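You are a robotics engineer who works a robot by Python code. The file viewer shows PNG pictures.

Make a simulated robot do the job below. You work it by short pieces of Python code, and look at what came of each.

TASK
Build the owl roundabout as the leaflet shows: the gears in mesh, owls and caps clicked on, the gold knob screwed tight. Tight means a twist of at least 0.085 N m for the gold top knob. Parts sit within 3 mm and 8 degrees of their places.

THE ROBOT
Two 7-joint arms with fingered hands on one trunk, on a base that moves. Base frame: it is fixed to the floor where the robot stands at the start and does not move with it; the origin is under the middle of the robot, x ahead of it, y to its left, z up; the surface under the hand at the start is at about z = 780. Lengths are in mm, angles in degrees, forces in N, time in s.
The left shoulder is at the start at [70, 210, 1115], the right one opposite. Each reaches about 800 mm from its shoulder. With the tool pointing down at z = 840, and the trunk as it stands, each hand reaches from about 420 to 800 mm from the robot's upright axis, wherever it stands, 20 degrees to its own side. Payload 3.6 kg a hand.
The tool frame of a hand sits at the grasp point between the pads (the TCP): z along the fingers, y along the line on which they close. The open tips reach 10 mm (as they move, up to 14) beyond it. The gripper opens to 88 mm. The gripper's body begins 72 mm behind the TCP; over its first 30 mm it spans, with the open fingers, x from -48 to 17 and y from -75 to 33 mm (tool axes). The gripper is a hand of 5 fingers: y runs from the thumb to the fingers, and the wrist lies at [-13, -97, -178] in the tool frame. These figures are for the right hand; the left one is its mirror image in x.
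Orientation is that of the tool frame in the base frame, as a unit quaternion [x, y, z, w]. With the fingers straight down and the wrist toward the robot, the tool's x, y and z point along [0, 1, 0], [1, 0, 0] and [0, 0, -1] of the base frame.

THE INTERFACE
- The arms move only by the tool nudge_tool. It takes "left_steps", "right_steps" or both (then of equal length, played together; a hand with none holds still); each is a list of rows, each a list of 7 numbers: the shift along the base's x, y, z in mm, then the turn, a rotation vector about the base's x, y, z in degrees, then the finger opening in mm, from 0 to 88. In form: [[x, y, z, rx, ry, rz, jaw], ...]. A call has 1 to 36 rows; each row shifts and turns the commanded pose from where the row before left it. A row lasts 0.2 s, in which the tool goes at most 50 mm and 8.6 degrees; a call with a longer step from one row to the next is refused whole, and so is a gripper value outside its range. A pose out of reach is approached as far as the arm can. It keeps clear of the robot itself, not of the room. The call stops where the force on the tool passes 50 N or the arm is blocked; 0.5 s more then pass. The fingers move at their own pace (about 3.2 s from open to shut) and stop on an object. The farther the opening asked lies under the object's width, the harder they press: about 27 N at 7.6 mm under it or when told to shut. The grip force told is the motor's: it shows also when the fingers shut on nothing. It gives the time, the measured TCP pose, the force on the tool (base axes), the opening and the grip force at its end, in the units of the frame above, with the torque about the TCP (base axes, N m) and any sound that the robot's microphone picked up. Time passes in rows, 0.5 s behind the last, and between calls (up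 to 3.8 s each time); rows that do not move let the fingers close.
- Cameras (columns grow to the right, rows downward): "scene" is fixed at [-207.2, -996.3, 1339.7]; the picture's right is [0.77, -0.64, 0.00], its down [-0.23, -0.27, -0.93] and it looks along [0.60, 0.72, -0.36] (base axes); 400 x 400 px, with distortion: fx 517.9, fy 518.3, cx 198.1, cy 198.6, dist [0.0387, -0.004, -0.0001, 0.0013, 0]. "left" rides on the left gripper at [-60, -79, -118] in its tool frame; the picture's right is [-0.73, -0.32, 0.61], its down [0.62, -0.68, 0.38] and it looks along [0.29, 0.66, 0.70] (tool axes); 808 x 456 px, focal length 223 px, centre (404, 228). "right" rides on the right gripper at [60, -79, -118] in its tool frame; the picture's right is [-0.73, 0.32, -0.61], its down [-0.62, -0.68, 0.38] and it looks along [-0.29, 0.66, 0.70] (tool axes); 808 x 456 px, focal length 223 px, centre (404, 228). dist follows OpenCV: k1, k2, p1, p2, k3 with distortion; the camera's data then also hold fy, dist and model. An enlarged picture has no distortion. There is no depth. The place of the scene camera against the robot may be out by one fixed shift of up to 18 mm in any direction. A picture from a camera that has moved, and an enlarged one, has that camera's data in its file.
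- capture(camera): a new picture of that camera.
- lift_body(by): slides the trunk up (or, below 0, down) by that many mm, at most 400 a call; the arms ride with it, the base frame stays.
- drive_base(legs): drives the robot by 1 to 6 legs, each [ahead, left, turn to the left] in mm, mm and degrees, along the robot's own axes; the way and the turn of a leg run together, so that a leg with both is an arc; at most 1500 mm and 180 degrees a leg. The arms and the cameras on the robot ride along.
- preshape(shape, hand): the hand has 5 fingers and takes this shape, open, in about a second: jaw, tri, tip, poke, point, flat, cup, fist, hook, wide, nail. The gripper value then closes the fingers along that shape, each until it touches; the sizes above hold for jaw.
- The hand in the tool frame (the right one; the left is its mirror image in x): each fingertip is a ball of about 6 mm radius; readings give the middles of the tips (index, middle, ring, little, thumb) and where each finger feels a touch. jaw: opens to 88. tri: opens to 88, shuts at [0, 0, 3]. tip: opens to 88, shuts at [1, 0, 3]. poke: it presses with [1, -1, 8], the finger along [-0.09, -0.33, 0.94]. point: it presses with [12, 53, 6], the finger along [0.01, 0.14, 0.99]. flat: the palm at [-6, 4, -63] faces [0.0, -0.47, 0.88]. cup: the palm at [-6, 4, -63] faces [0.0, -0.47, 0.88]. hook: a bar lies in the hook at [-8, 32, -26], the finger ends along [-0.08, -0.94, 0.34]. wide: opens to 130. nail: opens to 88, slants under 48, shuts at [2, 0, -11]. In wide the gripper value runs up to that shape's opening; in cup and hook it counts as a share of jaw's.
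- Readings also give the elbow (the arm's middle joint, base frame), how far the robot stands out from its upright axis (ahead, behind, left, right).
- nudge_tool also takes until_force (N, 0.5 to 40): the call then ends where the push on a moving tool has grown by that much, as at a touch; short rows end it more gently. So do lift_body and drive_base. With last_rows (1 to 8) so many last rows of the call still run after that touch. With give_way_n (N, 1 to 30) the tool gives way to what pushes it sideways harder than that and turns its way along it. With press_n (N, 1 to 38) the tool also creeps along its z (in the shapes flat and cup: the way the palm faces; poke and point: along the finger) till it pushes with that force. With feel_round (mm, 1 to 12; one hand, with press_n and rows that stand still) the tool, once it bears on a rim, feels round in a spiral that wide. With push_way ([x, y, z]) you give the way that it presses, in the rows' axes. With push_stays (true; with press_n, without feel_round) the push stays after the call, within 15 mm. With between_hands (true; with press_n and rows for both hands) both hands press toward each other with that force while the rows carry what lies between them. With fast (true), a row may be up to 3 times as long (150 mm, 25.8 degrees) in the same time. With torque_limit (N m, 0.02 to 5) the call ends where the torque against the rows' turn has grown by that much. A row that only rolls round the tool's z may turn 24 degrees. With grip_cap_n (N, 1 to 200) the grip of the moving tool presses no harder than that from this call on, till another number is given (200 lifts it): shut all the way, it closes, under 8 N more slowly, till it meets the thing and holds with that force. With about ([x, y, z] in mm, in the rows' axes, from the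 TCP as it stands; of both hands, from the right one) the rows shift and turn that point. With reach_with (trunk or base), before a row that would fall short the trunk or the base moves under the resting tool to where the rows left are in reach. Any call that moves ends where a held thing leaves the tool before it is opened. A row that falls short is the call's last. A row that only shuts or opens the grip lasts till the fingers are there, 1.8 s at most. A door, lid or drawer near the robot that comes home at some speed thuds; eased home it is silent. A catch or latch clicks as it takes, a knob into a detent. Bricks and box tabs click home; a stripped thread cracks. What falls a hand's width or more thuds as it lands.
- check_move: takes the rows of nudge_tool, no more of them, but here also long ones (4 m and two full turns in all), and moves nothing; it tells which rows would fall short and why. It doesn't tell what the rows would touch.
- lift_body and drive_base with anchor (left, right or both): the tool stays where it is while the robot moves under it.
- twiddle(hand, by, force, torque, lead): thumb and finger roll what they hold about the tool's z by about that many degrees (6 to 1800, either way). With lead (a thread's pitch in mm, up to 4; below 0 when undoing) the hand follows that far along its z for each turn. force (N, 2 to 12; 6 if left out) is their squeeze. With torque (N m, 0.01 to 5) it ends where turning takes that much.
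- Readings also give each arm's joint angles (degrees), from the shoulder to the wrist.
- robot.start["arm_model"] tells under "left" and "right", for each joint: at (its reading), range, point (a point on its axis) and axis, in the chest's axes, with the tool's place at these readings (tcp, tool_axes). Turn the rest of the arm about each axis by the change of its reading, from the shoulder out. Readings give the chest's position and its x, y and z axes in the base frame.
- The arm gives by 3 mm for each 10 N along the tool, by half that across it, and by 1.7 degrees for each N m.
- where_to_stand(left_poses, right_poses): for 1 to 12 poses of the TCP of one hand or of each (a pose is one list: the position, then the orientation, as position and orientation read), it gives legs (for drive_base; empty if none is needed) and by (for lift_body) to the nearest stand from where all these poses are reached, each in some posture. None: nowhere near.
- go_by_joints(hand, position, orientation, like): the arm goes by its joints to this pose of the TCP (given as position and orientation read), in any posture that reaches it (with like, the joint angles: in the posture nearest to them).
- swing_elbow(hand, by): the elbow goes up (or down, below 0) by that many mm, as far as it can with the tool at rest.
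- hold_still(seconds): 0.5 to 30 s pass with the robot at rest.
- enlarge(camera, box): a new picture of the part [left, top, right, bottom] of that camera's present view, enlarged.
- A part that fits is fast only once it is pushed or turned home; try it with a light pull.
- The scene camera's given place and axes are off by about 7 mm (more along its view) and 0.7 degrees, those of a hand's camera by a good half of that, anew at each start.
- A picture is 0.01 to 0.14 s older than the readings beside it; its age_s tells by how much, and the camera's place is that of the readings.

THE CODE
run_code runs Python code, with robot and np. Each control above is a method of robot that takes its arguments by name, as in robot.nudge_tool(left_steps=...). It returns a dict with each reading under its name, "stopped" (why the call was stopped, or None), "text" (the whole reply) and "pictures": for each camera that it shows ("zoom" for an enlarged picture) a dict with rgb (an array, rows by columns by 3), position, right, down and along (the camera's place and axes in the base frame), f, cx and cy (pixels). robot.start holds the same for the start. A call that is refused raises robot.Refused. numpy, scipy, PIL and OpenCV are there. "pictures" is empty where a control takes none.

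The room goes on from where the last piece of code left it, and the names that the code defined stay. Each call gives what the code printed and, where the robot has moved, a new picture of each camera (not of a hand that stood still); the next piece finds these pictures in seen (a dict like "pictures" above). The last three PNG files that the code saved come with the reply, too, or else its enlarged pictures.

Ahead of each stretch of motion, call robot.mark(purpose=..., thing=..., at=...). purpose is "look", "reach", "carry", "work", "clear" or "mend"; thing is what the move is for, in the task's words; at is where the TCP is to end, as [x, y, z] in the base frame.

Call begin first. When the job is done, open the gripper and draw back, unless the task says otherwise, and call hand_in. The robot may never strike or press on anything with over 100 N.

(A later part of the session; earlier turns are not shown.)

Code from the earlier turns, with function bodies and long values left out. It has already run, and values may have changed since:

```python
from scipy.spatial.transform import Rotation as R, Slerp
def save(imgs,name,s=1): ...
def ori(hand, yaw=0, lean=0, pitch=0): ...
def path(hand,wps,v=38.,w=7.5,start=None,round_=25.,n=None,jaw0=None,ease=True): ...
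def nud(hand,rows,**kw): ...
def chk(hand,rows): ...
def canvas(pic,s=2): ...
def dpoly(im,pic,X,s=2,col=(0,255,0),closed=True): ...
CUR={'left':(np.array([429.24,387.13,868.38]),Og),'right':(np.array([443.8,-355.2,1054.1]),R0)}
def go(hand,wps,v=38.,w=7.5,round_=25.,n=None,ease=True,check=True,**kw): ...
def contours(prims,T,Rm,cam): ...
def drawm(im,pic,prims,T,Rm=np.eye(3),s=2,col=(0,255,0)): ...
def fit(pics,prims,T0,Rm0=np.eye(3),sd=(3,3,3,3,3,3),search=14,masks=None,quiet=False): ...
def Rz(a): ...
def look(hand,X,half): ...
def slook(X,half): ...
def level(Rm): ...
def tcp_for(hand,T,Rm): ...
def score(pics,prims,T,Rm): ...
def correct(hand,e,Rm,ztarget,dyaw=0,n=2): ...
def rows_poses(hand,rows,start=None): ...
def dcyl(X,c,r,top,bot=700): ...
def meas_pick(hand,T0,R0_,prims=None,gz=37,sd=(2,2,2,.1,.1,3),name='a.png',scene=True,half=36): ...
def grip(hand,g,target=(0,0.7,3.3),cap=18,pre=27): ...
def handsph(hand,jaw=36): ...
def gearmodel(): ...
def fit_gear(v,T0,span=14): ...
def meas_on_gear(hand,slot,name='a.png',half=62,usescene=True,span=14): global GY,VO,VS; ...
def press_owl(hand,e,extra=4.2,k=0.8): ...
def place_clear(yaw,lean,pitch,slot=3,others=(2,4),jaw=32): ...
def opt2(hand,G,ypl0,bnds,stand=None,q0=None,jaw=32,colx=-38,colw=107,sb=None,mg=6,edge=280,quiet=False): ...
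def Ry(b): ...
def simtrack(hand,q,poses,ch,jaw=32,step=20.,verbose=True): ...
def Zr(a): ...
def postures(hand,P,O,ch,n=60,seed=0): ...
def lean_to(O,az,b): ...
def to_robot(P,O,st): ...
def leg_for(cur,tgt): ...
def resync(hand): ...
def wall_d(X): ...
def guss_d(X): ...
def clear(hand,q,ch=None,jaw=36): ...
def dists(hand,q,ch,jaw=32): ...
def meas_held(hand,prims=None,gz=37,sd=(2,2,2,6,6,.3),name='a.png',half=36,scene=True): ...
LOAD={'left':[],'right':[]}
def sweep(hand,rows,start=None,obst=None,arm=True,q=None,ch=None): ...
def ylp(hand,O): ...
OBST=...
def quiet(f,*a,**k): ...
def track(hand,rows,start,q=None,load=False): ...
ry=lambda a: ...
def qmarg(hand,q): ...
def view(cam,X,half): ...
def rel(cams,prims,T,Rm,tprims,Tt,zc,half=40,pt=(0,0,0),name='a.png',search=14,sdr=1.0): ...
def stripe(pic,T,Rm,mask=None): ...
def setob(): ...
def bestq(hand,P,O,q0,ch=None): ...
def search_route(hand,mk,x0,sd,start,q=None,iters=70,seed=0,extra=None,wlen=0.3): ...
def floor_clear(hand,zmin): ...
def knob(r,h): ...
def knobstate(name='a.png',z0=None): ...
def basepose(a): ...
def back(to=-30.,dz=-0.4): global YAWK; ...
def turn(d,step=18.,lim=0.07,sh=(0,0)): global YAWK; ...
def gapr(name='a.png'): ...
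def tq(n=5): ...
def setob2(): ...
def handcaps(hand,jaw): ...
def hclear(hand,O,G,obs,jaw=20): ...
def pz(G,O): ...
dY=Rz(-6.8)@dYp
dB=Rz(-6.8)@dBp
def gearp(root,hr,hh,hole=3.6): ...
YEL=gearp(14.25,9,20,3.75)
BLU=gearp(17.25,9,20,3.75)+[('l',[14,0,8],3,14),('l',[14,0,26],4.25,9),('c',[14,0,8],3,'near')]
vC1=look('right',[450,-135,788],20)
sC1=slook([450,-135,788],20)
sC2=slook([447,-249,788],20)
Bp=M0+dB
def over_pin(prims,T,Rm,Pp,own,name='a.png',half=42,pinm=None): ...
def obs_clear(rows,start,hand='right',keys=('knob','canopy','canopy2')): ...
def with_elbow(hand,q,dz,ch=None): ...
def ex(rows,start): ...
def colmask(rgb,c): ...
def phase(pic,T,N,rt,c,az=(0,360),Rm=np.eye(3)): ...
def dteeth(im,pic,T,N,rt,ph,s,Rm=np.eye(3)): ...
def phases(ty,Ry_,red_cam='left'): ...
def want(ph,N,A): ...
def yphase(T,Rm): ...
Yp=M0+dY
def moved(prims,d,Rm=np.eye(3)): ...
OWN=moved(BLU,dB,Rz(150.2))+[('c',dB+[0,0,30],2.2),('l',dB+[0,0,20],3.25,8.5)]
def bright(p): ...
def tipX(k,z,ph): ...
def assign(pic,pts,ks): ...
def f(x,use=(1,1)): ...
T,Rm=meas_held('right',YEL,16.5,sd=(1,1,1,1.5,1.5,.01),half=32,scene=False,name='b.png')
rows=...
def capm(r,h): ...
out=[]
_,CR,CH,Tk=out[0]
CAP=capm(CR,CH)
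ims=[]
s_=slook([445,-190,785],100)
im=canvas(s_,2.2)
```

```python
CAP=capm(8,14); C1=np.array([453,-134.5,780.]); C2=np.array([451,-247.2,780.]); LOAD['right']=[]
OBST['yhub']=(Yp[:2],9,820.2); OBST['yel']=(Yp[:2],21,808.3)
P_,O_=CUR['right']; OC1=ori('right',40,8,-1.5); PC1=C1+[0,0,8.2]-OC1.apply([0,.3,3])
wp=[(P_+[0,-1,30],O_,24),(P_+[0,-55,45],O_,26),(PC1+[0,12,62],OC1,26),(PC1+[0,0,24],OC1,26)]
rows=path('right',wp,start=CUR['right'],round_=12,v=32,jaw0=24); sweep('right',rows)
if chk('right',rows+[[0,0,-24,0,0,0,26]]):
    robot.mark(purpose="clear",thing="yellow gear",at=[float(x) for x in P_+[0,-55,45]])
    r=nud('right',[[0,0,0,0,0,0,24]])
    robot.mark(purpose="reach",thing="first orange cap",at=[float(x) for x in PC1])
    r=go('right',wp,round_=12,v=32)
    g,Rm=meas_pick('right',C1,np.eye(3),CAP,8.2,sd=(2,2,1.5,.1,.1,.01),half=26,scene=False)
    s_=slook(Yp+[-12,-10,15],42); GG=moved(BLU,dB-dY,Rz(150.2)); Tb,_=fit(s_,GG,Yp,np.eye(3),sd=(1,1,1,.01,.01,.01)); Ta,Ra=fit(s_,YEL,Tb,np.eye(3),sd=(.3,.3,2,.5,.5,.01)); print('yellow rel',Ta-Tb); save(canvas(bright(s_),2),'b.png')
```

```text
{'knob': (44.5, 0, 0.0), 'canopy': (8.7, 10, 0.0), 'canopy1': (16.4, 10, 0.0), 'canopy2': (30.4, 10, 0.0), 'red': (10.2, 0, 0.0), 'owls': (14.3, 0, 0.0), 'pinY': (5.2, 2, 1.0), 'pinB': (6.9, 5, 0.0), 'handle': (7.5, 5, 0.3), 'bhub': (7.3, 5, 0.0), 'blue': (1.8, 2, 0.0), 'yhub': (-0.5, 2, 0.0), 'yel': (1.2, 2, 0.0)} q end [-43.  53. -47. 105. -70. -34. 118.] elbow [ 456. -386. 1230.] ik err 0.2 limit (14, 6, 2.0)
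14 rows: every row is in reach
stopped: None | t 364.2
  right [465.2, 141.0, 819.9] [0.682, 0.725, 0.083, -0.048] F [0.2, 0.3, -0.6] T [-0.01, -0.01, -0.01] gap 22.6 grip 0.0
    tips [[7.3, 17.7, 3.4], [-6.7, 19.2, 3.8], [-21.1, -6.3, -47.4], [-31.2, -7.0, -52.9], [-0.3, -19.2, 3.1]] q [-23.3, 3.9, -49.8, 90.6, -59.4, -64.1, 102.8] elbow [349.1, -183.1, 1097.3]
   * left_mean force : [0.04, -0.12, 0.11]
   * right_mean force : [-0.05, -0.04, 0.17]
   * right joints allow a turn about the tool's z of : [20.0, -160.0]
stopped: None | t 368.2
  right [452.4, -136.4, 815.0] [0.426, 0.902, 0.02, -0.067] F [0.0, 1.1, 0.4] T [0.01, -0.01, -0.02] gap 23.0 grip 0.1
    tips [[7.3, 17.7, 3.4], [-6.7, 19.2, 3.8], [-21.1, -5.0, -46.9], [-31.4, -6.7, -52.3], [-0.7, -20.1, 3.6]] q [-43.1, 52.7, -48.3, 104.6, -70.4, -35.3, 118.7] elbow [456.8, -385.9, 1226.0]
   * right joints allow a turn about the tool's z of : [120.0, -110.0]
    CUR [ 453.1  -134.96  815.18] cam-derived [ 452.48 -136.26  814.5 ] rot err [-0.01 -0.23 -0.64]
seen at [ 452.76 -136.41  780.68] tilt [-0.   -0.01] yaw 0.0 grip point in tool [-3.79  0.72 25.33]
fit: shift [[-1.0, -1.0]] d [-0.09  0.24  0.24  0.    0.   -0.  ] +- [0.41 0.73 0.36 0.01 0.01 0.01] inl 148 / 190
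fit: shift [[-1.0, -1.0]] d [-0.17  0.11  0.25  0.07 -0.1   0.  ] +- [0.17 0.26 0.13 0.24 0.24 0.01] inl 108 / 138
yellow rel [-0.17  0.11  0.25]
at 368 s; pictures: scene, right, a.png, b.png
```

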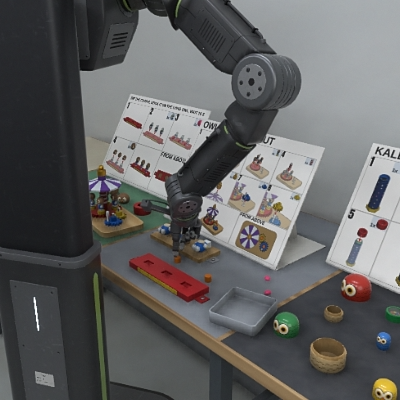

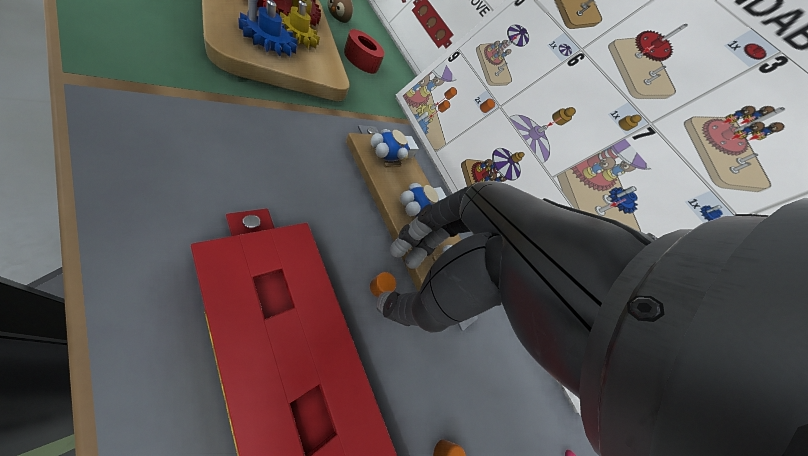

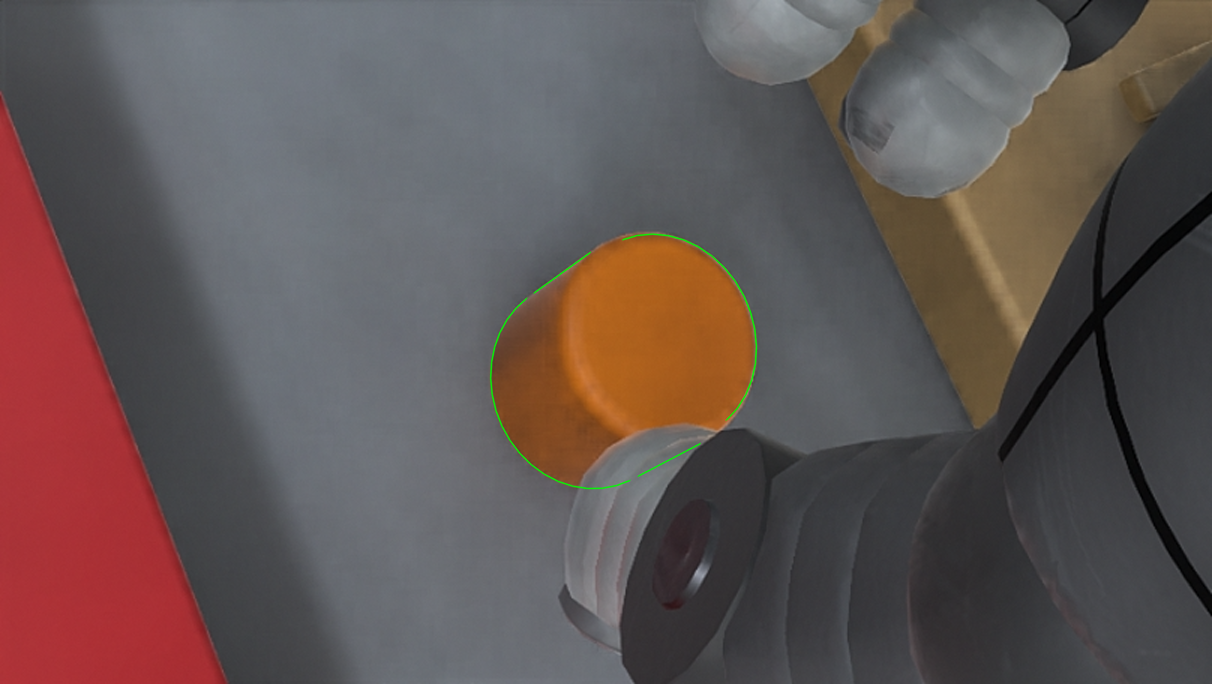

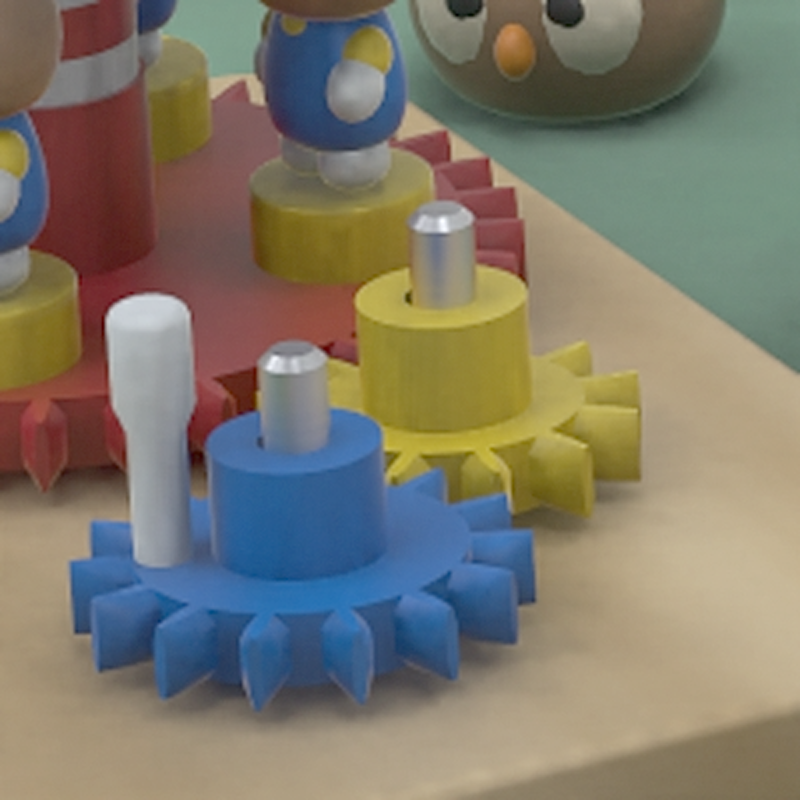

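```python
CAP=[('c',[0,0,0],8,'near'),('l',[0,0,0],8,12.5),('c',[0,0,13.2],7.8,'far')]
r=go('right',[(PC1+[0,0,1.0],OC1,26)],v=12,until_force=3)
g,Rm=meas_pick('right',C1,np.eye(3),CAP,8.2,sd=(2,2,1.5,.1,.1,.01),half=26,scene=False,name='b.png')
if not r['stopped'] and np.linalg.norm(g-[0,.3,4])<3.5:
    r=grip('right',g,target=(0,0.0,3.0),cap=14,pre=23)
    T,Rm=meas_held('right',CAP,8.2,sd=(2,2,2,3,3,.01),half=26,scene=True); print(T)
```

```text
stopped: stopped in row 4 (right hand): the force on the tool changed by as much as was asked; the commanded pose now lies on the row's line, as far along as the tool got | t 370.1
  right [451.7, -135.6, 794.8] [0.426, 0.902, 0.02, -0.065] F [-1.3, 0.8, 1.2] T [0.03, -0.04, 0.03] gap 23.5 grip 0.0
    tips [[7.3, 17.7, 3.4], [-6.3, 19.3, 3.1], [-21.1, -5.0, -46.9], [-31.4, -6.7, -52.3], [-0.7, -20.1, 3.6]] q [-41.2, 49.8, -48.4, 99.4, -73.7, -33.2, 121.7] elbow [447.2, -377.0, 1214.6]
   * right_touch : [None, [-9.5, 32.3, 0.7], None, None, None]
   * right joints allow a turn about the tool's z of : [120.0, -110.0]
   * stopped in row 4 (right hand) : the force on the tool changed by as much as was asked; the commanded pose now lies on the row's line, as far along as the tool got
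    CUR [ 451.9  -135.73  794.6 ] cam-derived [ 452.09 -135.87  794.4 ] rot err [-0.    0.2  -0.11]
seen at [ 451.9  -135.8   780.49] tilt [-0.11  0.15] yaw 0.0 grip point in tool [-0.58  0.02  5.68]
at 370 s; pictures: scene, right, b.png
```

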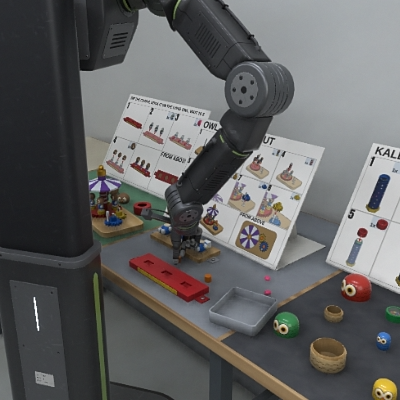

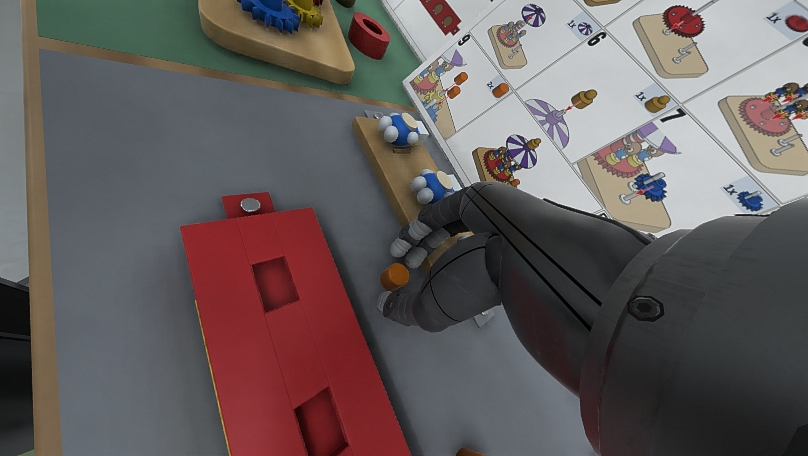

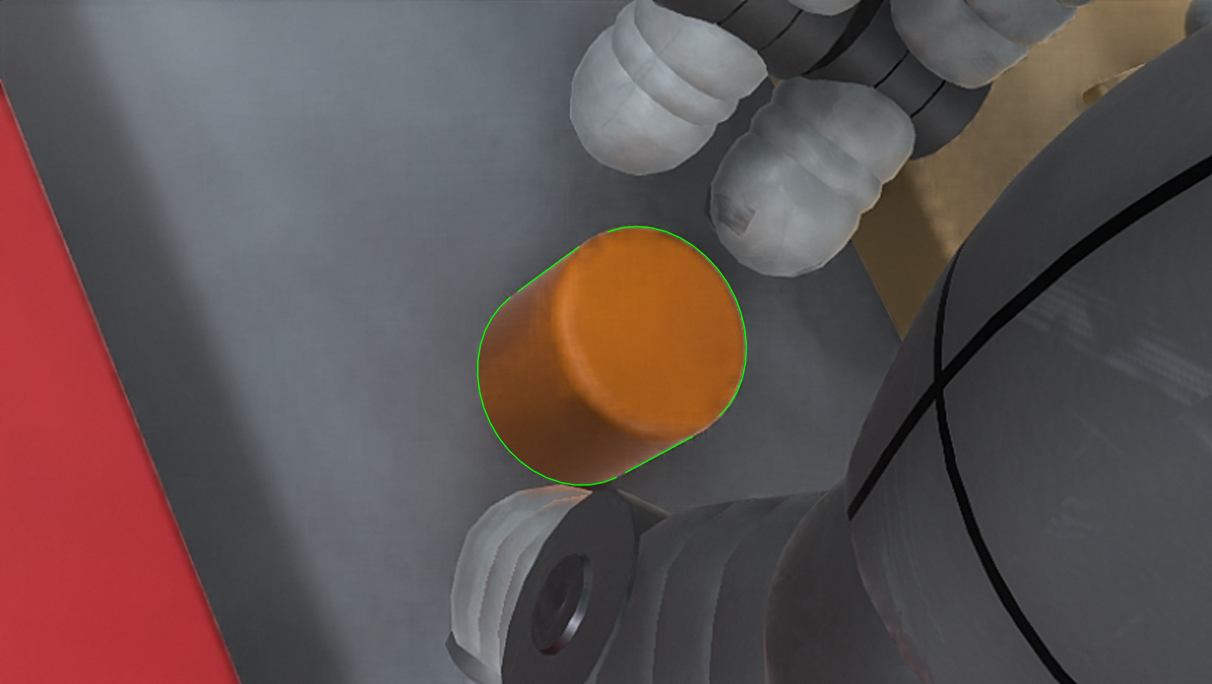

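```python
d=CUR['right'][1].apply(g-[0,0.2,3.0])
r=nud('right',[[float(d[0]),float(d[1]),0,0,0,8,20],[0,0,float(d[2]),0,0,2,20]],until_force=4)
CUR['right']=(CUR['right'][0]+d,R.from_euler('z',10,degrees=True)*CUR['right'][1])
g,Rm=meas_pick('right',C1,np.eye(3),CAP,8.2,sd=(2,2,1.5,.1,.1,.01),half=26,scene=False,name='b.png')
if not r['stopped'] and np.linalg.norm(g-[0,.3,3])<2.5:
    r=nud('right',[[0,0,0,0,0,0,0]]*2,grip_cap_n=14) if np.linalg.norm(g-[0,.3,3])<1.3 else grip('right',g,target=(0,0.0,3.0),cap=14,pre=20)
    T,Rm=meas_held('right',CAP,8.2,sd=(2,2,2,3,3,.01),half=26,scene=True); print(T)
```

```text
stopped: None | t 371.1
  right [453.3, -136.5, 791.5] [0.345, 0.936, 0.013, -0.066] F [0.1, 0.4, 0.0] T [0.01, -0.03, 0.02] gap 18.5 grip 0.1
    tips [[7.0, 16.8, 4.0], [-8.3, 15.7, 3.9], [-21.0, -6.6, -46.2], [-31.4, -6.7, -52.3], [-0.8, -18.5, 2.5]] q [-38.9, 52.4, -50.0, 99.0, -76.9, -27.4, 119.5] elbow [468.0, -376.8, 1216.4]
   * right joints allow a turn about the tool's z of : [130.0, -100.0]
seen at [ 454.92 -133.94  781.05] tilt [-0.09 -0.15] yaw -0.0 grip point in tool [-1.35  2.4   4.59]
at 371 s; pictures: scene, right, b.png
```

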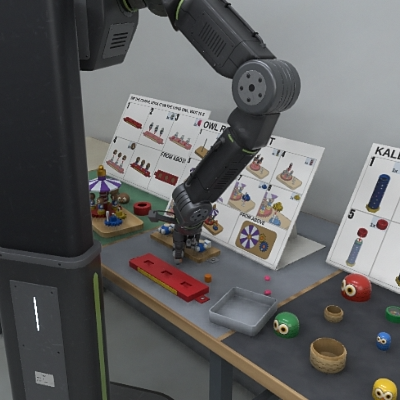

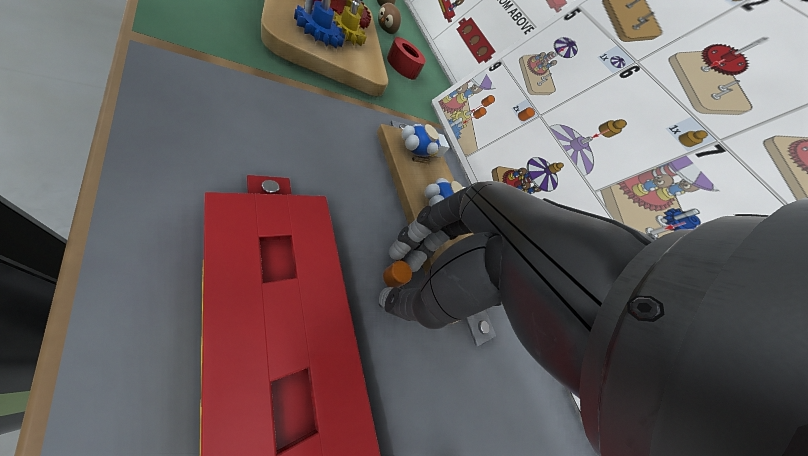

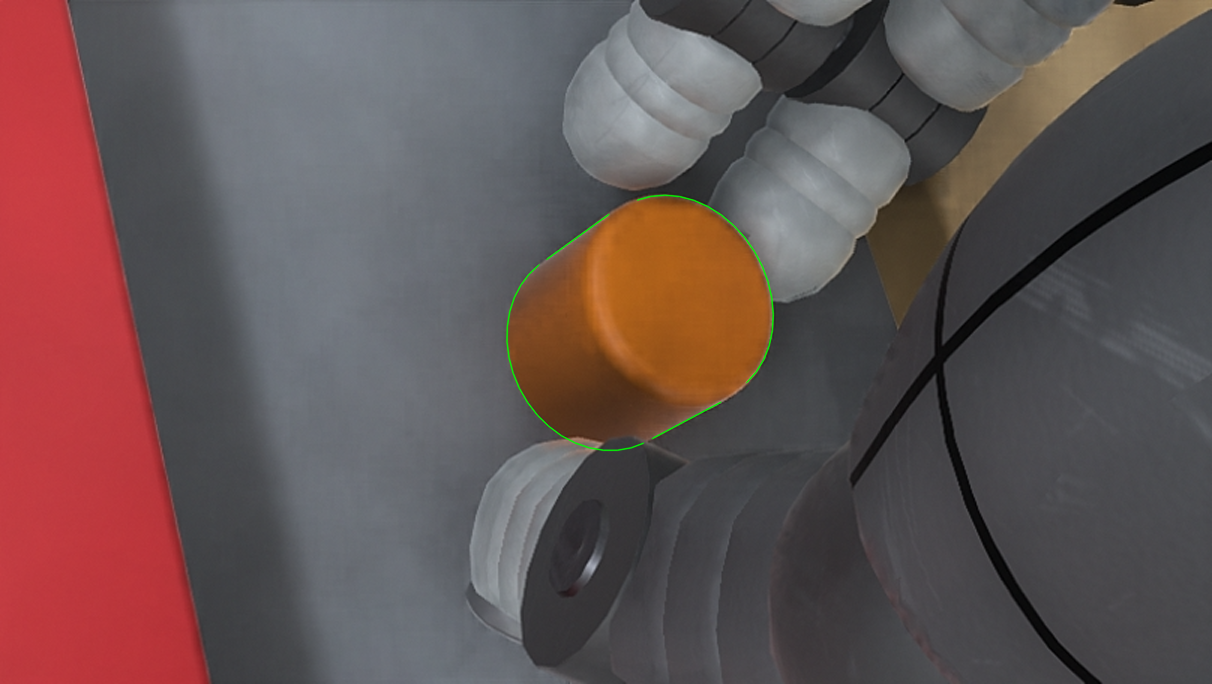

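```python
d=CUR['right'][1].apply([-0.3,1.0,0.2])
r=nud('right',[[*map(float,d),0,0,0,20],[0,0,0,0,0,0,0],[0,0,0,0,0,0,0]],grip_cap_n=14); resync('right')
T,Rm=meas_held('right',CAP,8.2,sd=(2,2,2,3,3,.01),half=26,scene=True); print(T)
```

```text
stopped: None | t 373.0
  right [453.9, -134.9, 790.9] [0.346, 0.936, 0.014, -0.066] F [-0.2, -0.3, 0.0] T [-0.02, 0.01, 0.01] gap 8.1 grip 10.9
    tips [[6.6, 11.1, 3.9], [-7.7, 9.3, 3.6], [-20.7, -6.3, -51.9], [-30.7, -7.3, -56.6], [0.9, -10.3, 2.2]] q [-38.7, 52.3, -50.0, 98.8, -77.0, -27.3, 119.7] elbow [464.8, -379.2, 1217.1]
   * left_mean force : [-0.05, 0.24, 0.19]
   * right_mean force : [-0.13, 0.32, -0.27]
   * right_touch : [[4.8, 7.9, 2.3], [-6.7, 6.5, 3.4], None, None, [0.9, -5.8, 1.9]]
   * right joints allow a turn about the tool's z of : [130.0, -100.0]
held: tilt [-1.21  2.11] change [-2.31 -1.08  0.09] grip point in tool [0.63 0.09 1.67]
[ 454.39 -136.06  781.85]
at 373 s; pictures: scene, right, a.png
```

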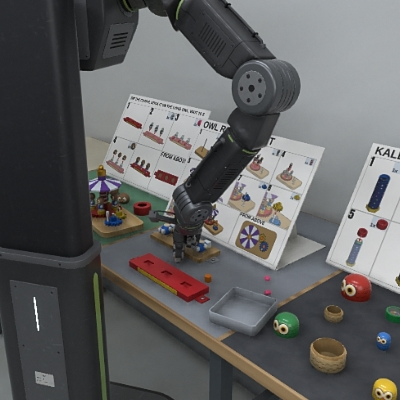

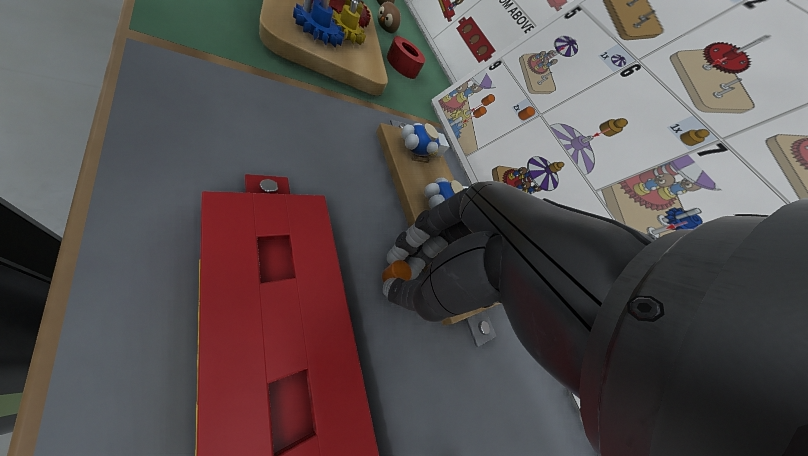

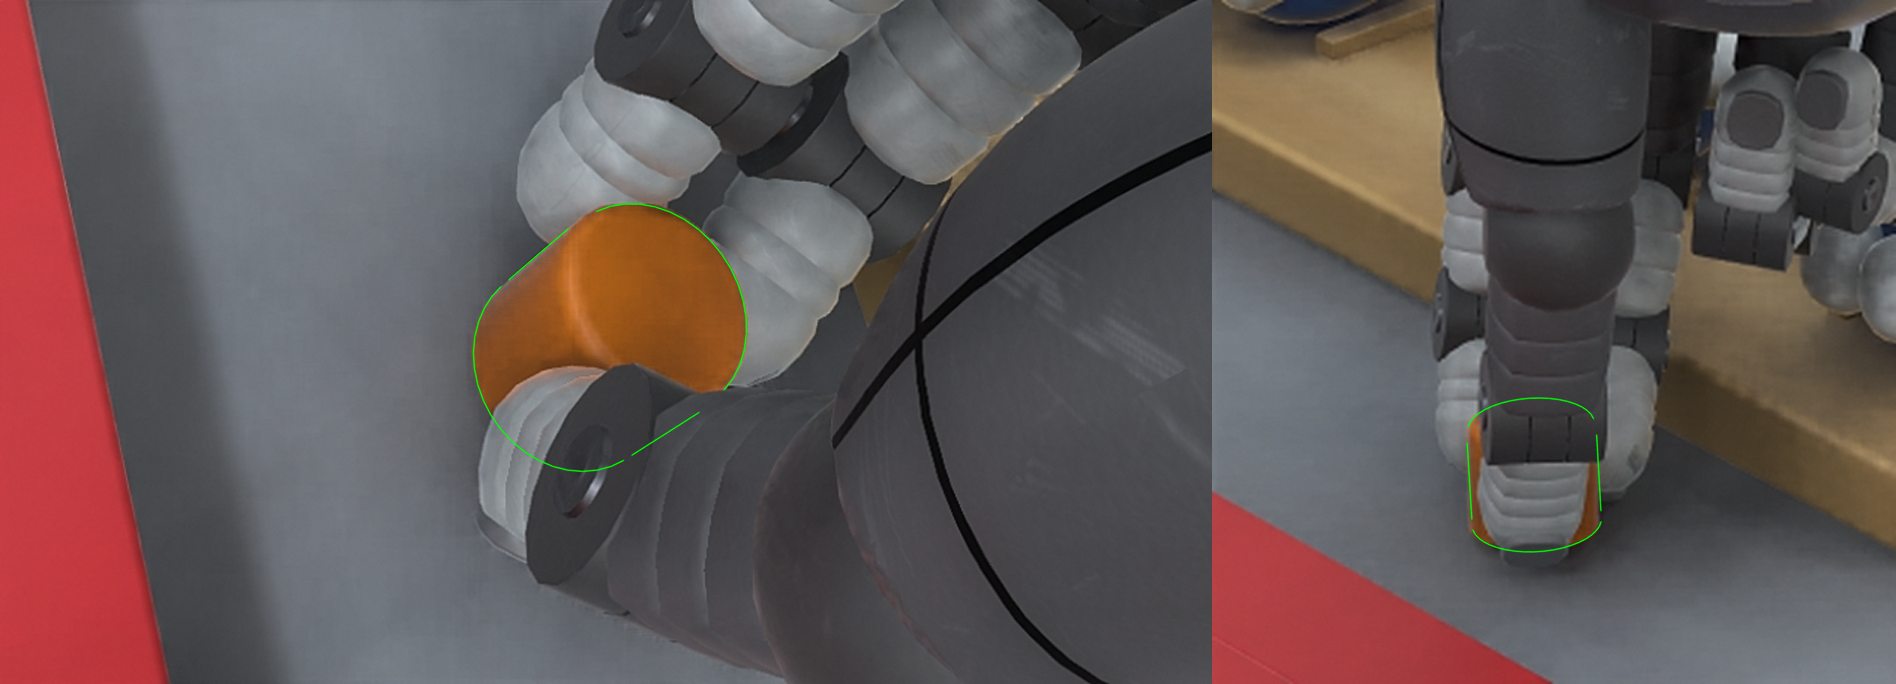

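```python
LOAD['right']=[(0,0,7,8)]
def upright(T,Rm,yaw):
    R1=level(Rm).as_matrix()@Rm; y0=ylp('right',tcp_for('right',T,R1)[1])[0]; return tcp_for('right',T,Rz(yaw-y0)@R1)
Pm,Om=upright(Bp+[0,0,37.5],Rm,38); print(ylp('right',Om))
print([round(hclear('right',Om,Bp+[0,0,28+h],[OBST[k] for k in ('knob','canopy','canopy1','canopy2')],j),1) for h in (17,8,0) for j in (10,22)])
P_,O_=CUR['right']
wp=[(P_+[0,0,40],O_,0),(P_+[-8,50,68],O_,0),(Pm+[0,-55,12],Om,0),(Pm,Om,0)]
rows=path('right',wp,start=CUR['right'],round_=14,v=32); sweep('right',rows)
robot.mark(purpose="carry",thing="first orange cap",at=[float(x) for x in Pm-[0,0,17]])
r=go('right',wp,round_=14,v=32)
T,Rm=meas_held('right',CAP,8.2,sd=(1.5,1.5,1.5,3,3,.01),half=26,scene=False,name='b.png'); print(T)
BL2=[p_ for p_ in BLU if not(p_[0]=='c' and p_[2]==3.75)]
e=over_pin(CAP,T,Rm,Bp,moved(BL2,dB,Rz(150.2)),pinm=moved(BL2,[0,0,0],Rz(150.2))+[('l',[0,0,20],3.25,8.5)],half=30)
```

```text
[38.  10.1 -0.4]
[9.1, 6.7, 10.0, 7.8, 11.1, 9.6]
{'canopy': (8.6, 6, 12.0), 'canopy1': (16.6, 6, 12.0), 'canopy2': (30.6, 6, 12.0), 'red': (39.0, 0, 12.0), 'owls': (22.7, 3, 12.0), 'pinY': (19.4, 4, 12.0), 'pinB': (10.0, 2, 12.0), 'handle': (5.9, 2, 12.0), 'bhub': (16.6, 1, 12.0), 'blue': (27.8, 1, 12.0), 'yhub': (22.6, 1, 12.0), 'yel': (28.5, 1, 12.0), 'load:canopy': (44.7, '', 12.0), 'load:owls': (41.3, '', 12.0), 'load:pinY': (31.1, '', 12.0), 'load:pinB': (6.5, '', 12.0), 'load:handle': (4.4, '', 12.0), 'load:bhub': (16.5, '', 12.0), 'load:blue': (28.4, '', 12.0), 'load:yhub': (31.2, '', 12.0), 'load:yel': (32.9, '', 12.0)} q end [-20.  23. -59. 108. -39. -54.  75.] elbow [ 416. -253. 1110.] ik err 0.2 limit (25, 1, 1.7)
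stopped: None | t 376.7
  right [431.4, 117.1, 847.9] [0.433, 0.897, 0.033, -0.082] F [0.0, -0.9, -0.3] T [-0.01, -0.02, 0.04] gap 7.5 grip 13.8
    tips [[8.3, 9.7, 2.8], [-7.7, 9.3, 3.6], [-20.8, -3.6, -54.5], [-31.7, -5.2, -58.9], [0.0, -8.6, 2.3]] q [-20.7, 23.1, -58.9, 107.9, -38.4, -53.5, 74.5] elbow [416.1, -254.6, 1108.4]
   * right_touch : [[5.4, 7.1, 1.6], [-4.9, 6.9, 3.6], None, None, [1.7, -6.4, 1.7]]
   * right joints allow a turn about the tool's z of : [50.0, -120.0]
    CUR [432.39 117.63 847.43] cam-derived [432.12 116.08 849.18] rot err [-0.01  0.34  0.3 ]
held: tilt [ 4.77 -2.74] change [ 2.75  4.43 -0.  ] grip point in tool [0.15 1.02 1.9 ]
[431.92 117.48 839.16]
hand [-0.45  1.26 37.23] scene [-0.61  1.29 38.  ] => [-0.74  1.18 37.95] resid [-0.   -0.01  0.22 -0.07 -0.01 -0.1 ] base shift [ 0.41 -2.18  1.79] [-0.49 -0.55  0.54]
at 377 s; pictures: scene, right, b.png, a.png
```

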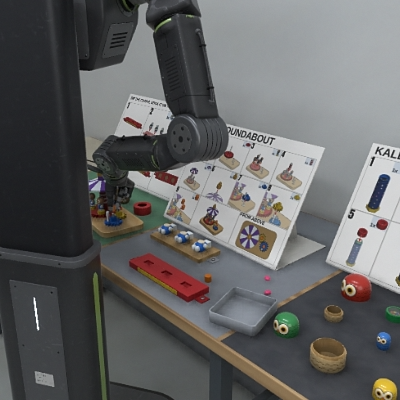

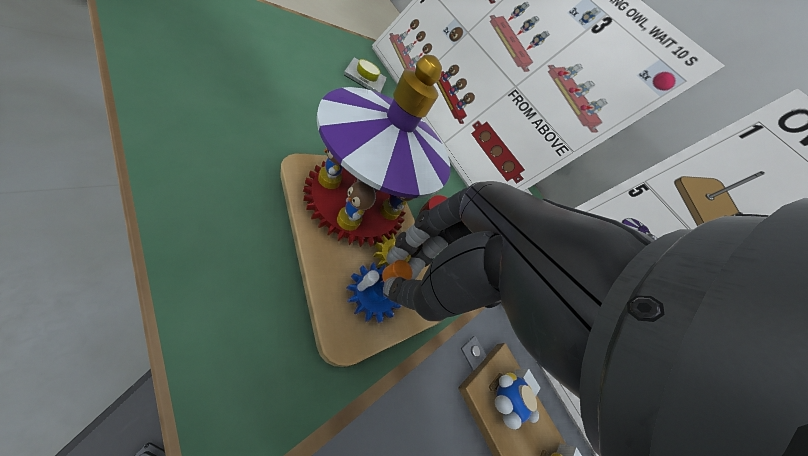

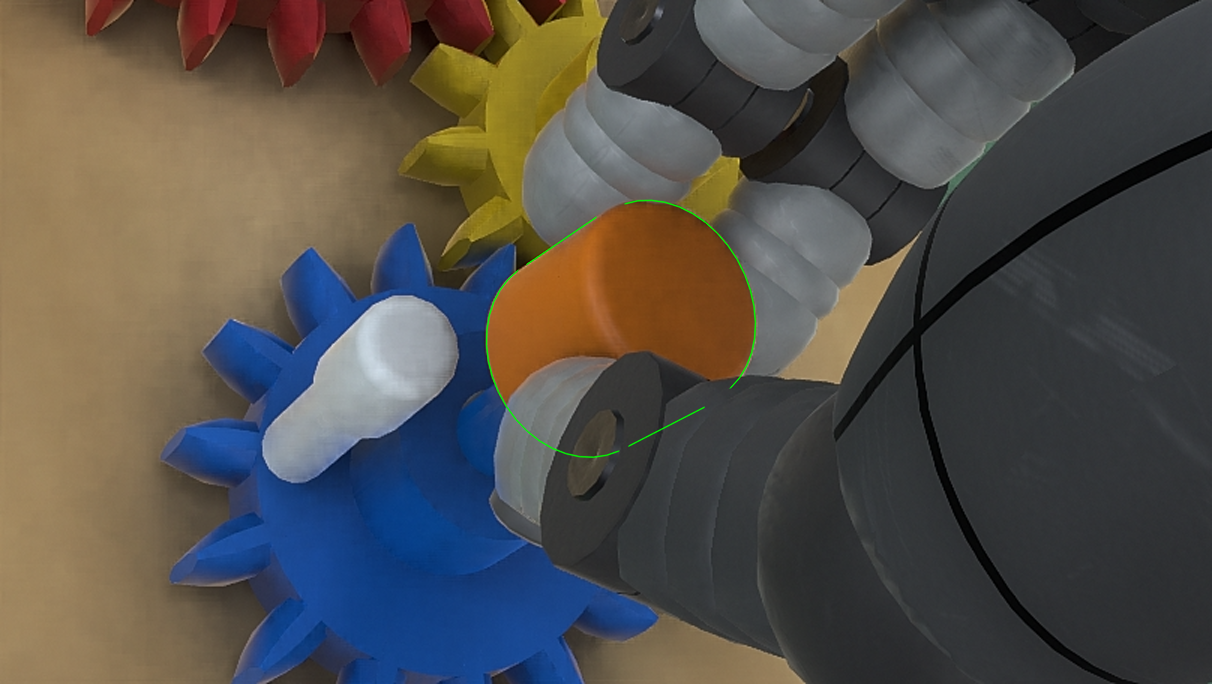

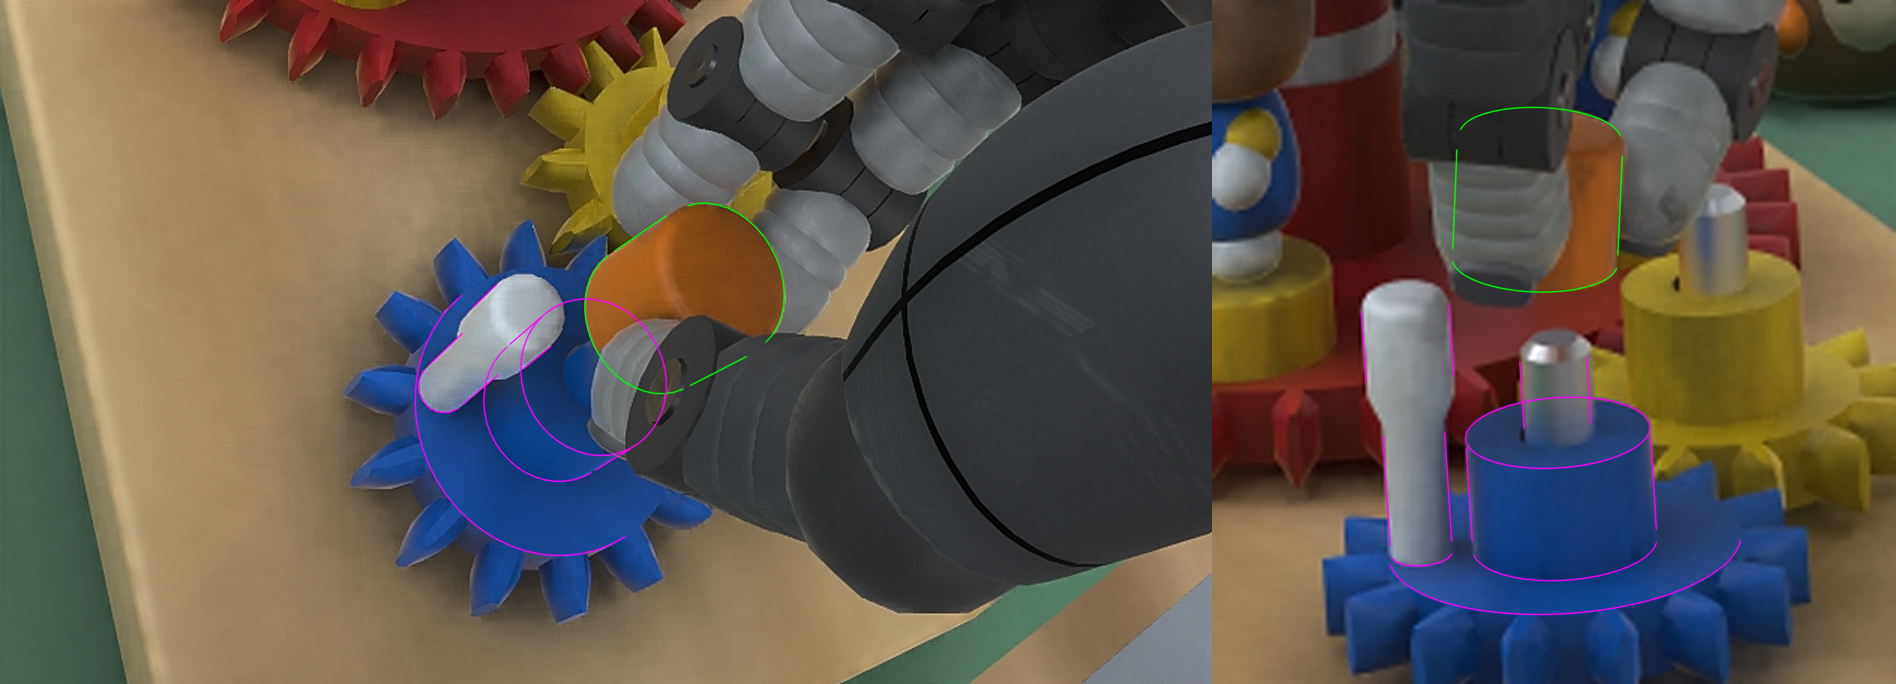

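```python
r=correct('right',np.array([-0.9,1.25,38.0]),Rm,32.3,dyaw=-3)
T,Rm=meas_held('right',CAP,8.2,sd=(1,1,1,1.5,1.5,.01),half=26,scene=False,name='b.png'); print(T,ylp('right',CUR['right'][1]))
e=over_pin(CAP,T,Rm,Bp,moved(BL2,dB,Rz(150.2)),pinm=moved(BL2,[0,0,0],Rz(150.2)),half=30)
print([round(hclear('right',CUR['right'][1],Bp+[0,0,28+h],[OBST[k] for k in ('knob','canopy','canopy1','canopy2')],j),1) for h in (17,8,0) for j in (10,22)])
```

```text
stopped: None | t 377.7
  right [432.9, 114.9, 842.5] [0.457, 0.888, 0.032, -0.032] F [0.7, -0.3, 0.8] T [0.04, 0.0, 0.01] gap 7.3 grip 14.0
    tips [[8.3, 9.7, 2.8], [-7.7, 9.3, 3.6], [-20.8, -3.6, -54.5], [-31.7, -5.2, -58.9], [-0.5, -9.8, 1.7]] q [-22.3, 19.1, -58.8, 104.7, -46.7, -57.7, 76.3] elbow [392.7, -241.7, 1105.5]
   * right_touch : [[5.3, 7.7, 1.8], [-6.9, 5.9, 3.3], None, None, [0.6, -6.6, 1.8]]
   * right joints allow a turn about the tool's z of : [50.0, -120.0]
    CUR [432.4  116.9  841.76] cam-derived [432.99 115.2  842.64] rot err [-0.03  0.04  0.22]
held: tilt [ 1.7  -0.29] change [0.3  2.01 0.01] grip point in tool [-0.07  1.33  2.23]
[433.81 116.15 832.25] [35.1  5.   1.6]
hand [ 1.64 -1.31 30.61] scene [ 1.07 -0.95 31.97] => [ 0.83 -1.35 31.97] resid [-0.13  0.03  0.4  -0.05 -0.05 -0.16] base shift [ 0.3  -0.96  1.41] [-0.44 -0.44  0.48]
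[8.3, 6.0, 9.1, 6.9, 9.8, 8.3]
at 378 s; pictures: scene, right, b.png, a.png
```

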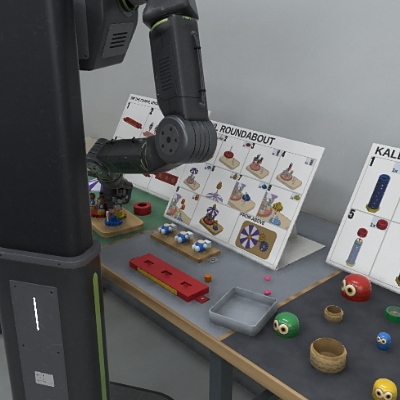

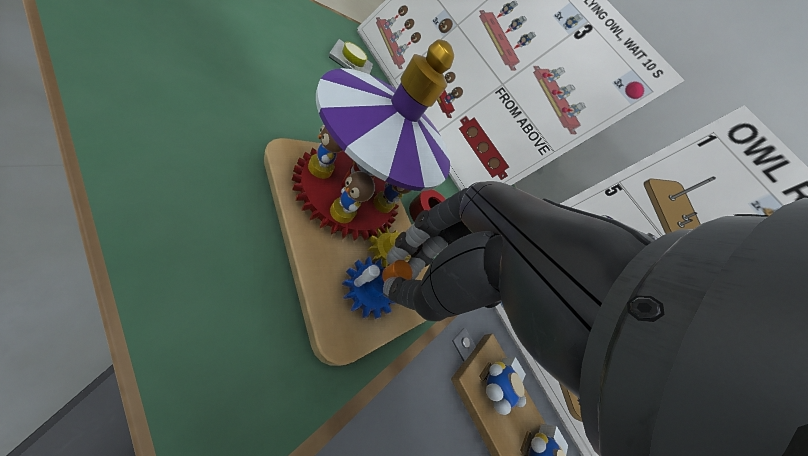

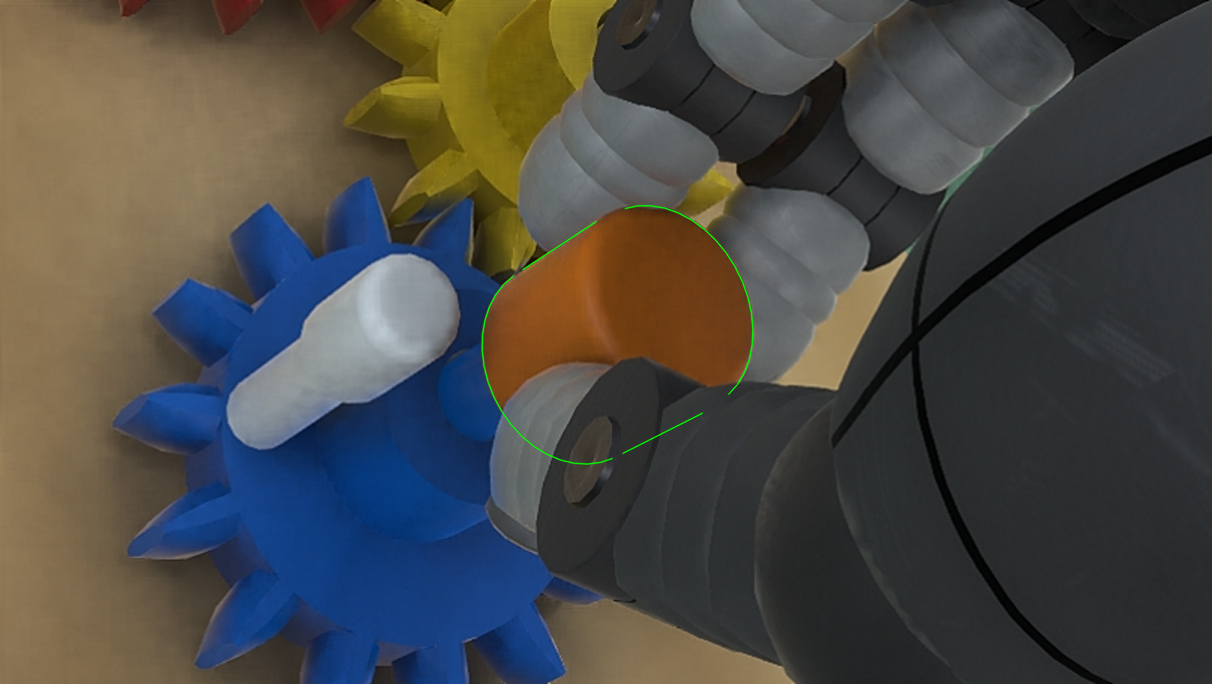

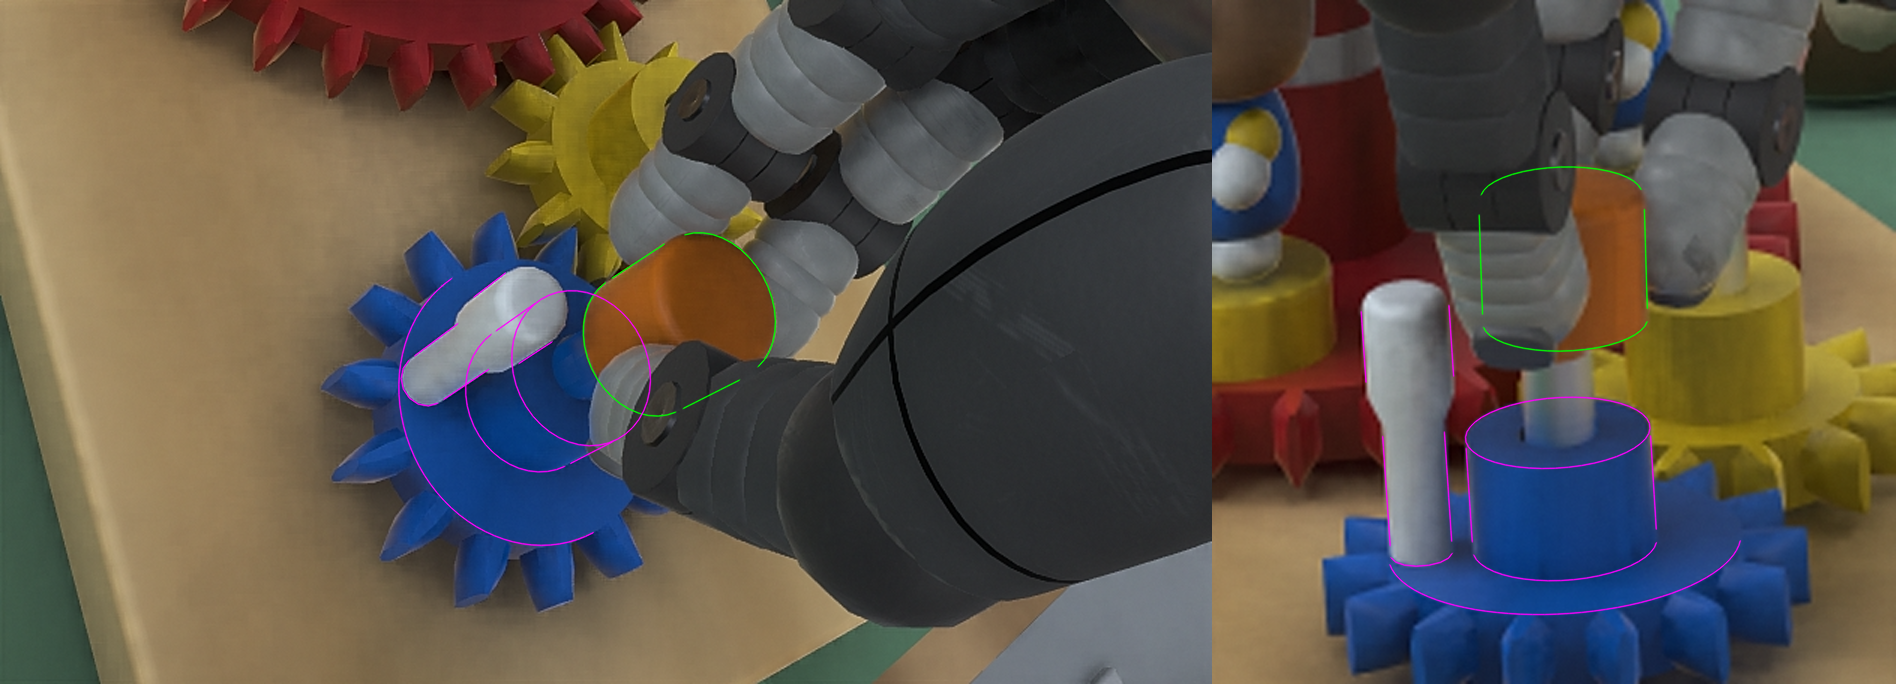

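```python
def press_cap(e,name,extra=4.0,k=0.8):
    robot.mark(purpose='work',thing=name,at=[float(x) for x in CUR['right'][0]-e])
    tot=e[2]+extra-0.5; n=int(round(tot/1.15))
    r=nud('right',[[float(-k*e[0]),float(-k*e[1]),-0.5,0,0,0,0]]+[[0,0,float(-tot/n),0,0,0,0]]*n,until_force=12); resync('right'); return r
r=press_cap(np.array([0.55,-1.1,11.0]),'first orange cap')
T,Rm=meas_held('right',CAP,8.2,sd=(1,1,1,1.5,1.5,.01),half=26,scene=False,name='b.png'); print(T)
e=over_pin(CAP,T,Rm,Bp,moved(BL2,dB,Rz(150.2)),pinm=moved(BL2,[0,0,0],Rz(150.2)),half=30)
```

```text
stopped: None | t 380.9
  right [431.1, 117.1, 830.2] [0.457, 0.888, 0.033, -0.032] F [0.4, -0.1, 9.0] T [0.01, 0.0, 0.01] gap 7.5 grip 14.5
    tips [[7.9, 9.6, 2.6], [-7.3, 7.8, 3.2], [-20.8, -3.6, -54.5], [-31.7, -5.2, -58.9], [0.9, -10.3, 1.3]] q [-21.8, 18.2, -58.5, 101.5, -47.6, -55.8, 78.0] elbow [395.2, -234.7, 1107.0]
   * right_touch : [[5.1, 7.0, 2.6], [-5.5, 5.7, 6.1], None, None, [1.4, -5.6, 2.1]]
   * right joints allow a turn about the tool's z of : [50.0, -120.0]
   * heard : snap
held: tilt [ 3.08 -1.24] change [0.71 1.34 0.03] grip point in tool [-0.15  1.3   1.32]
[433.97 119.02 820.82]
hand [ 1.36  0.41 19.71] scene [ 0.96  1.18 20.44] => [ 0.6   0.42 20.71] resid [-0.19  0.05  0.25  0.04 -0.06 -0.07] base shift [0.72 0.17 0.97] [-0.48 -0.51  0.51]
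at 381 s; pictures: scene, right, b.png, a.png
```

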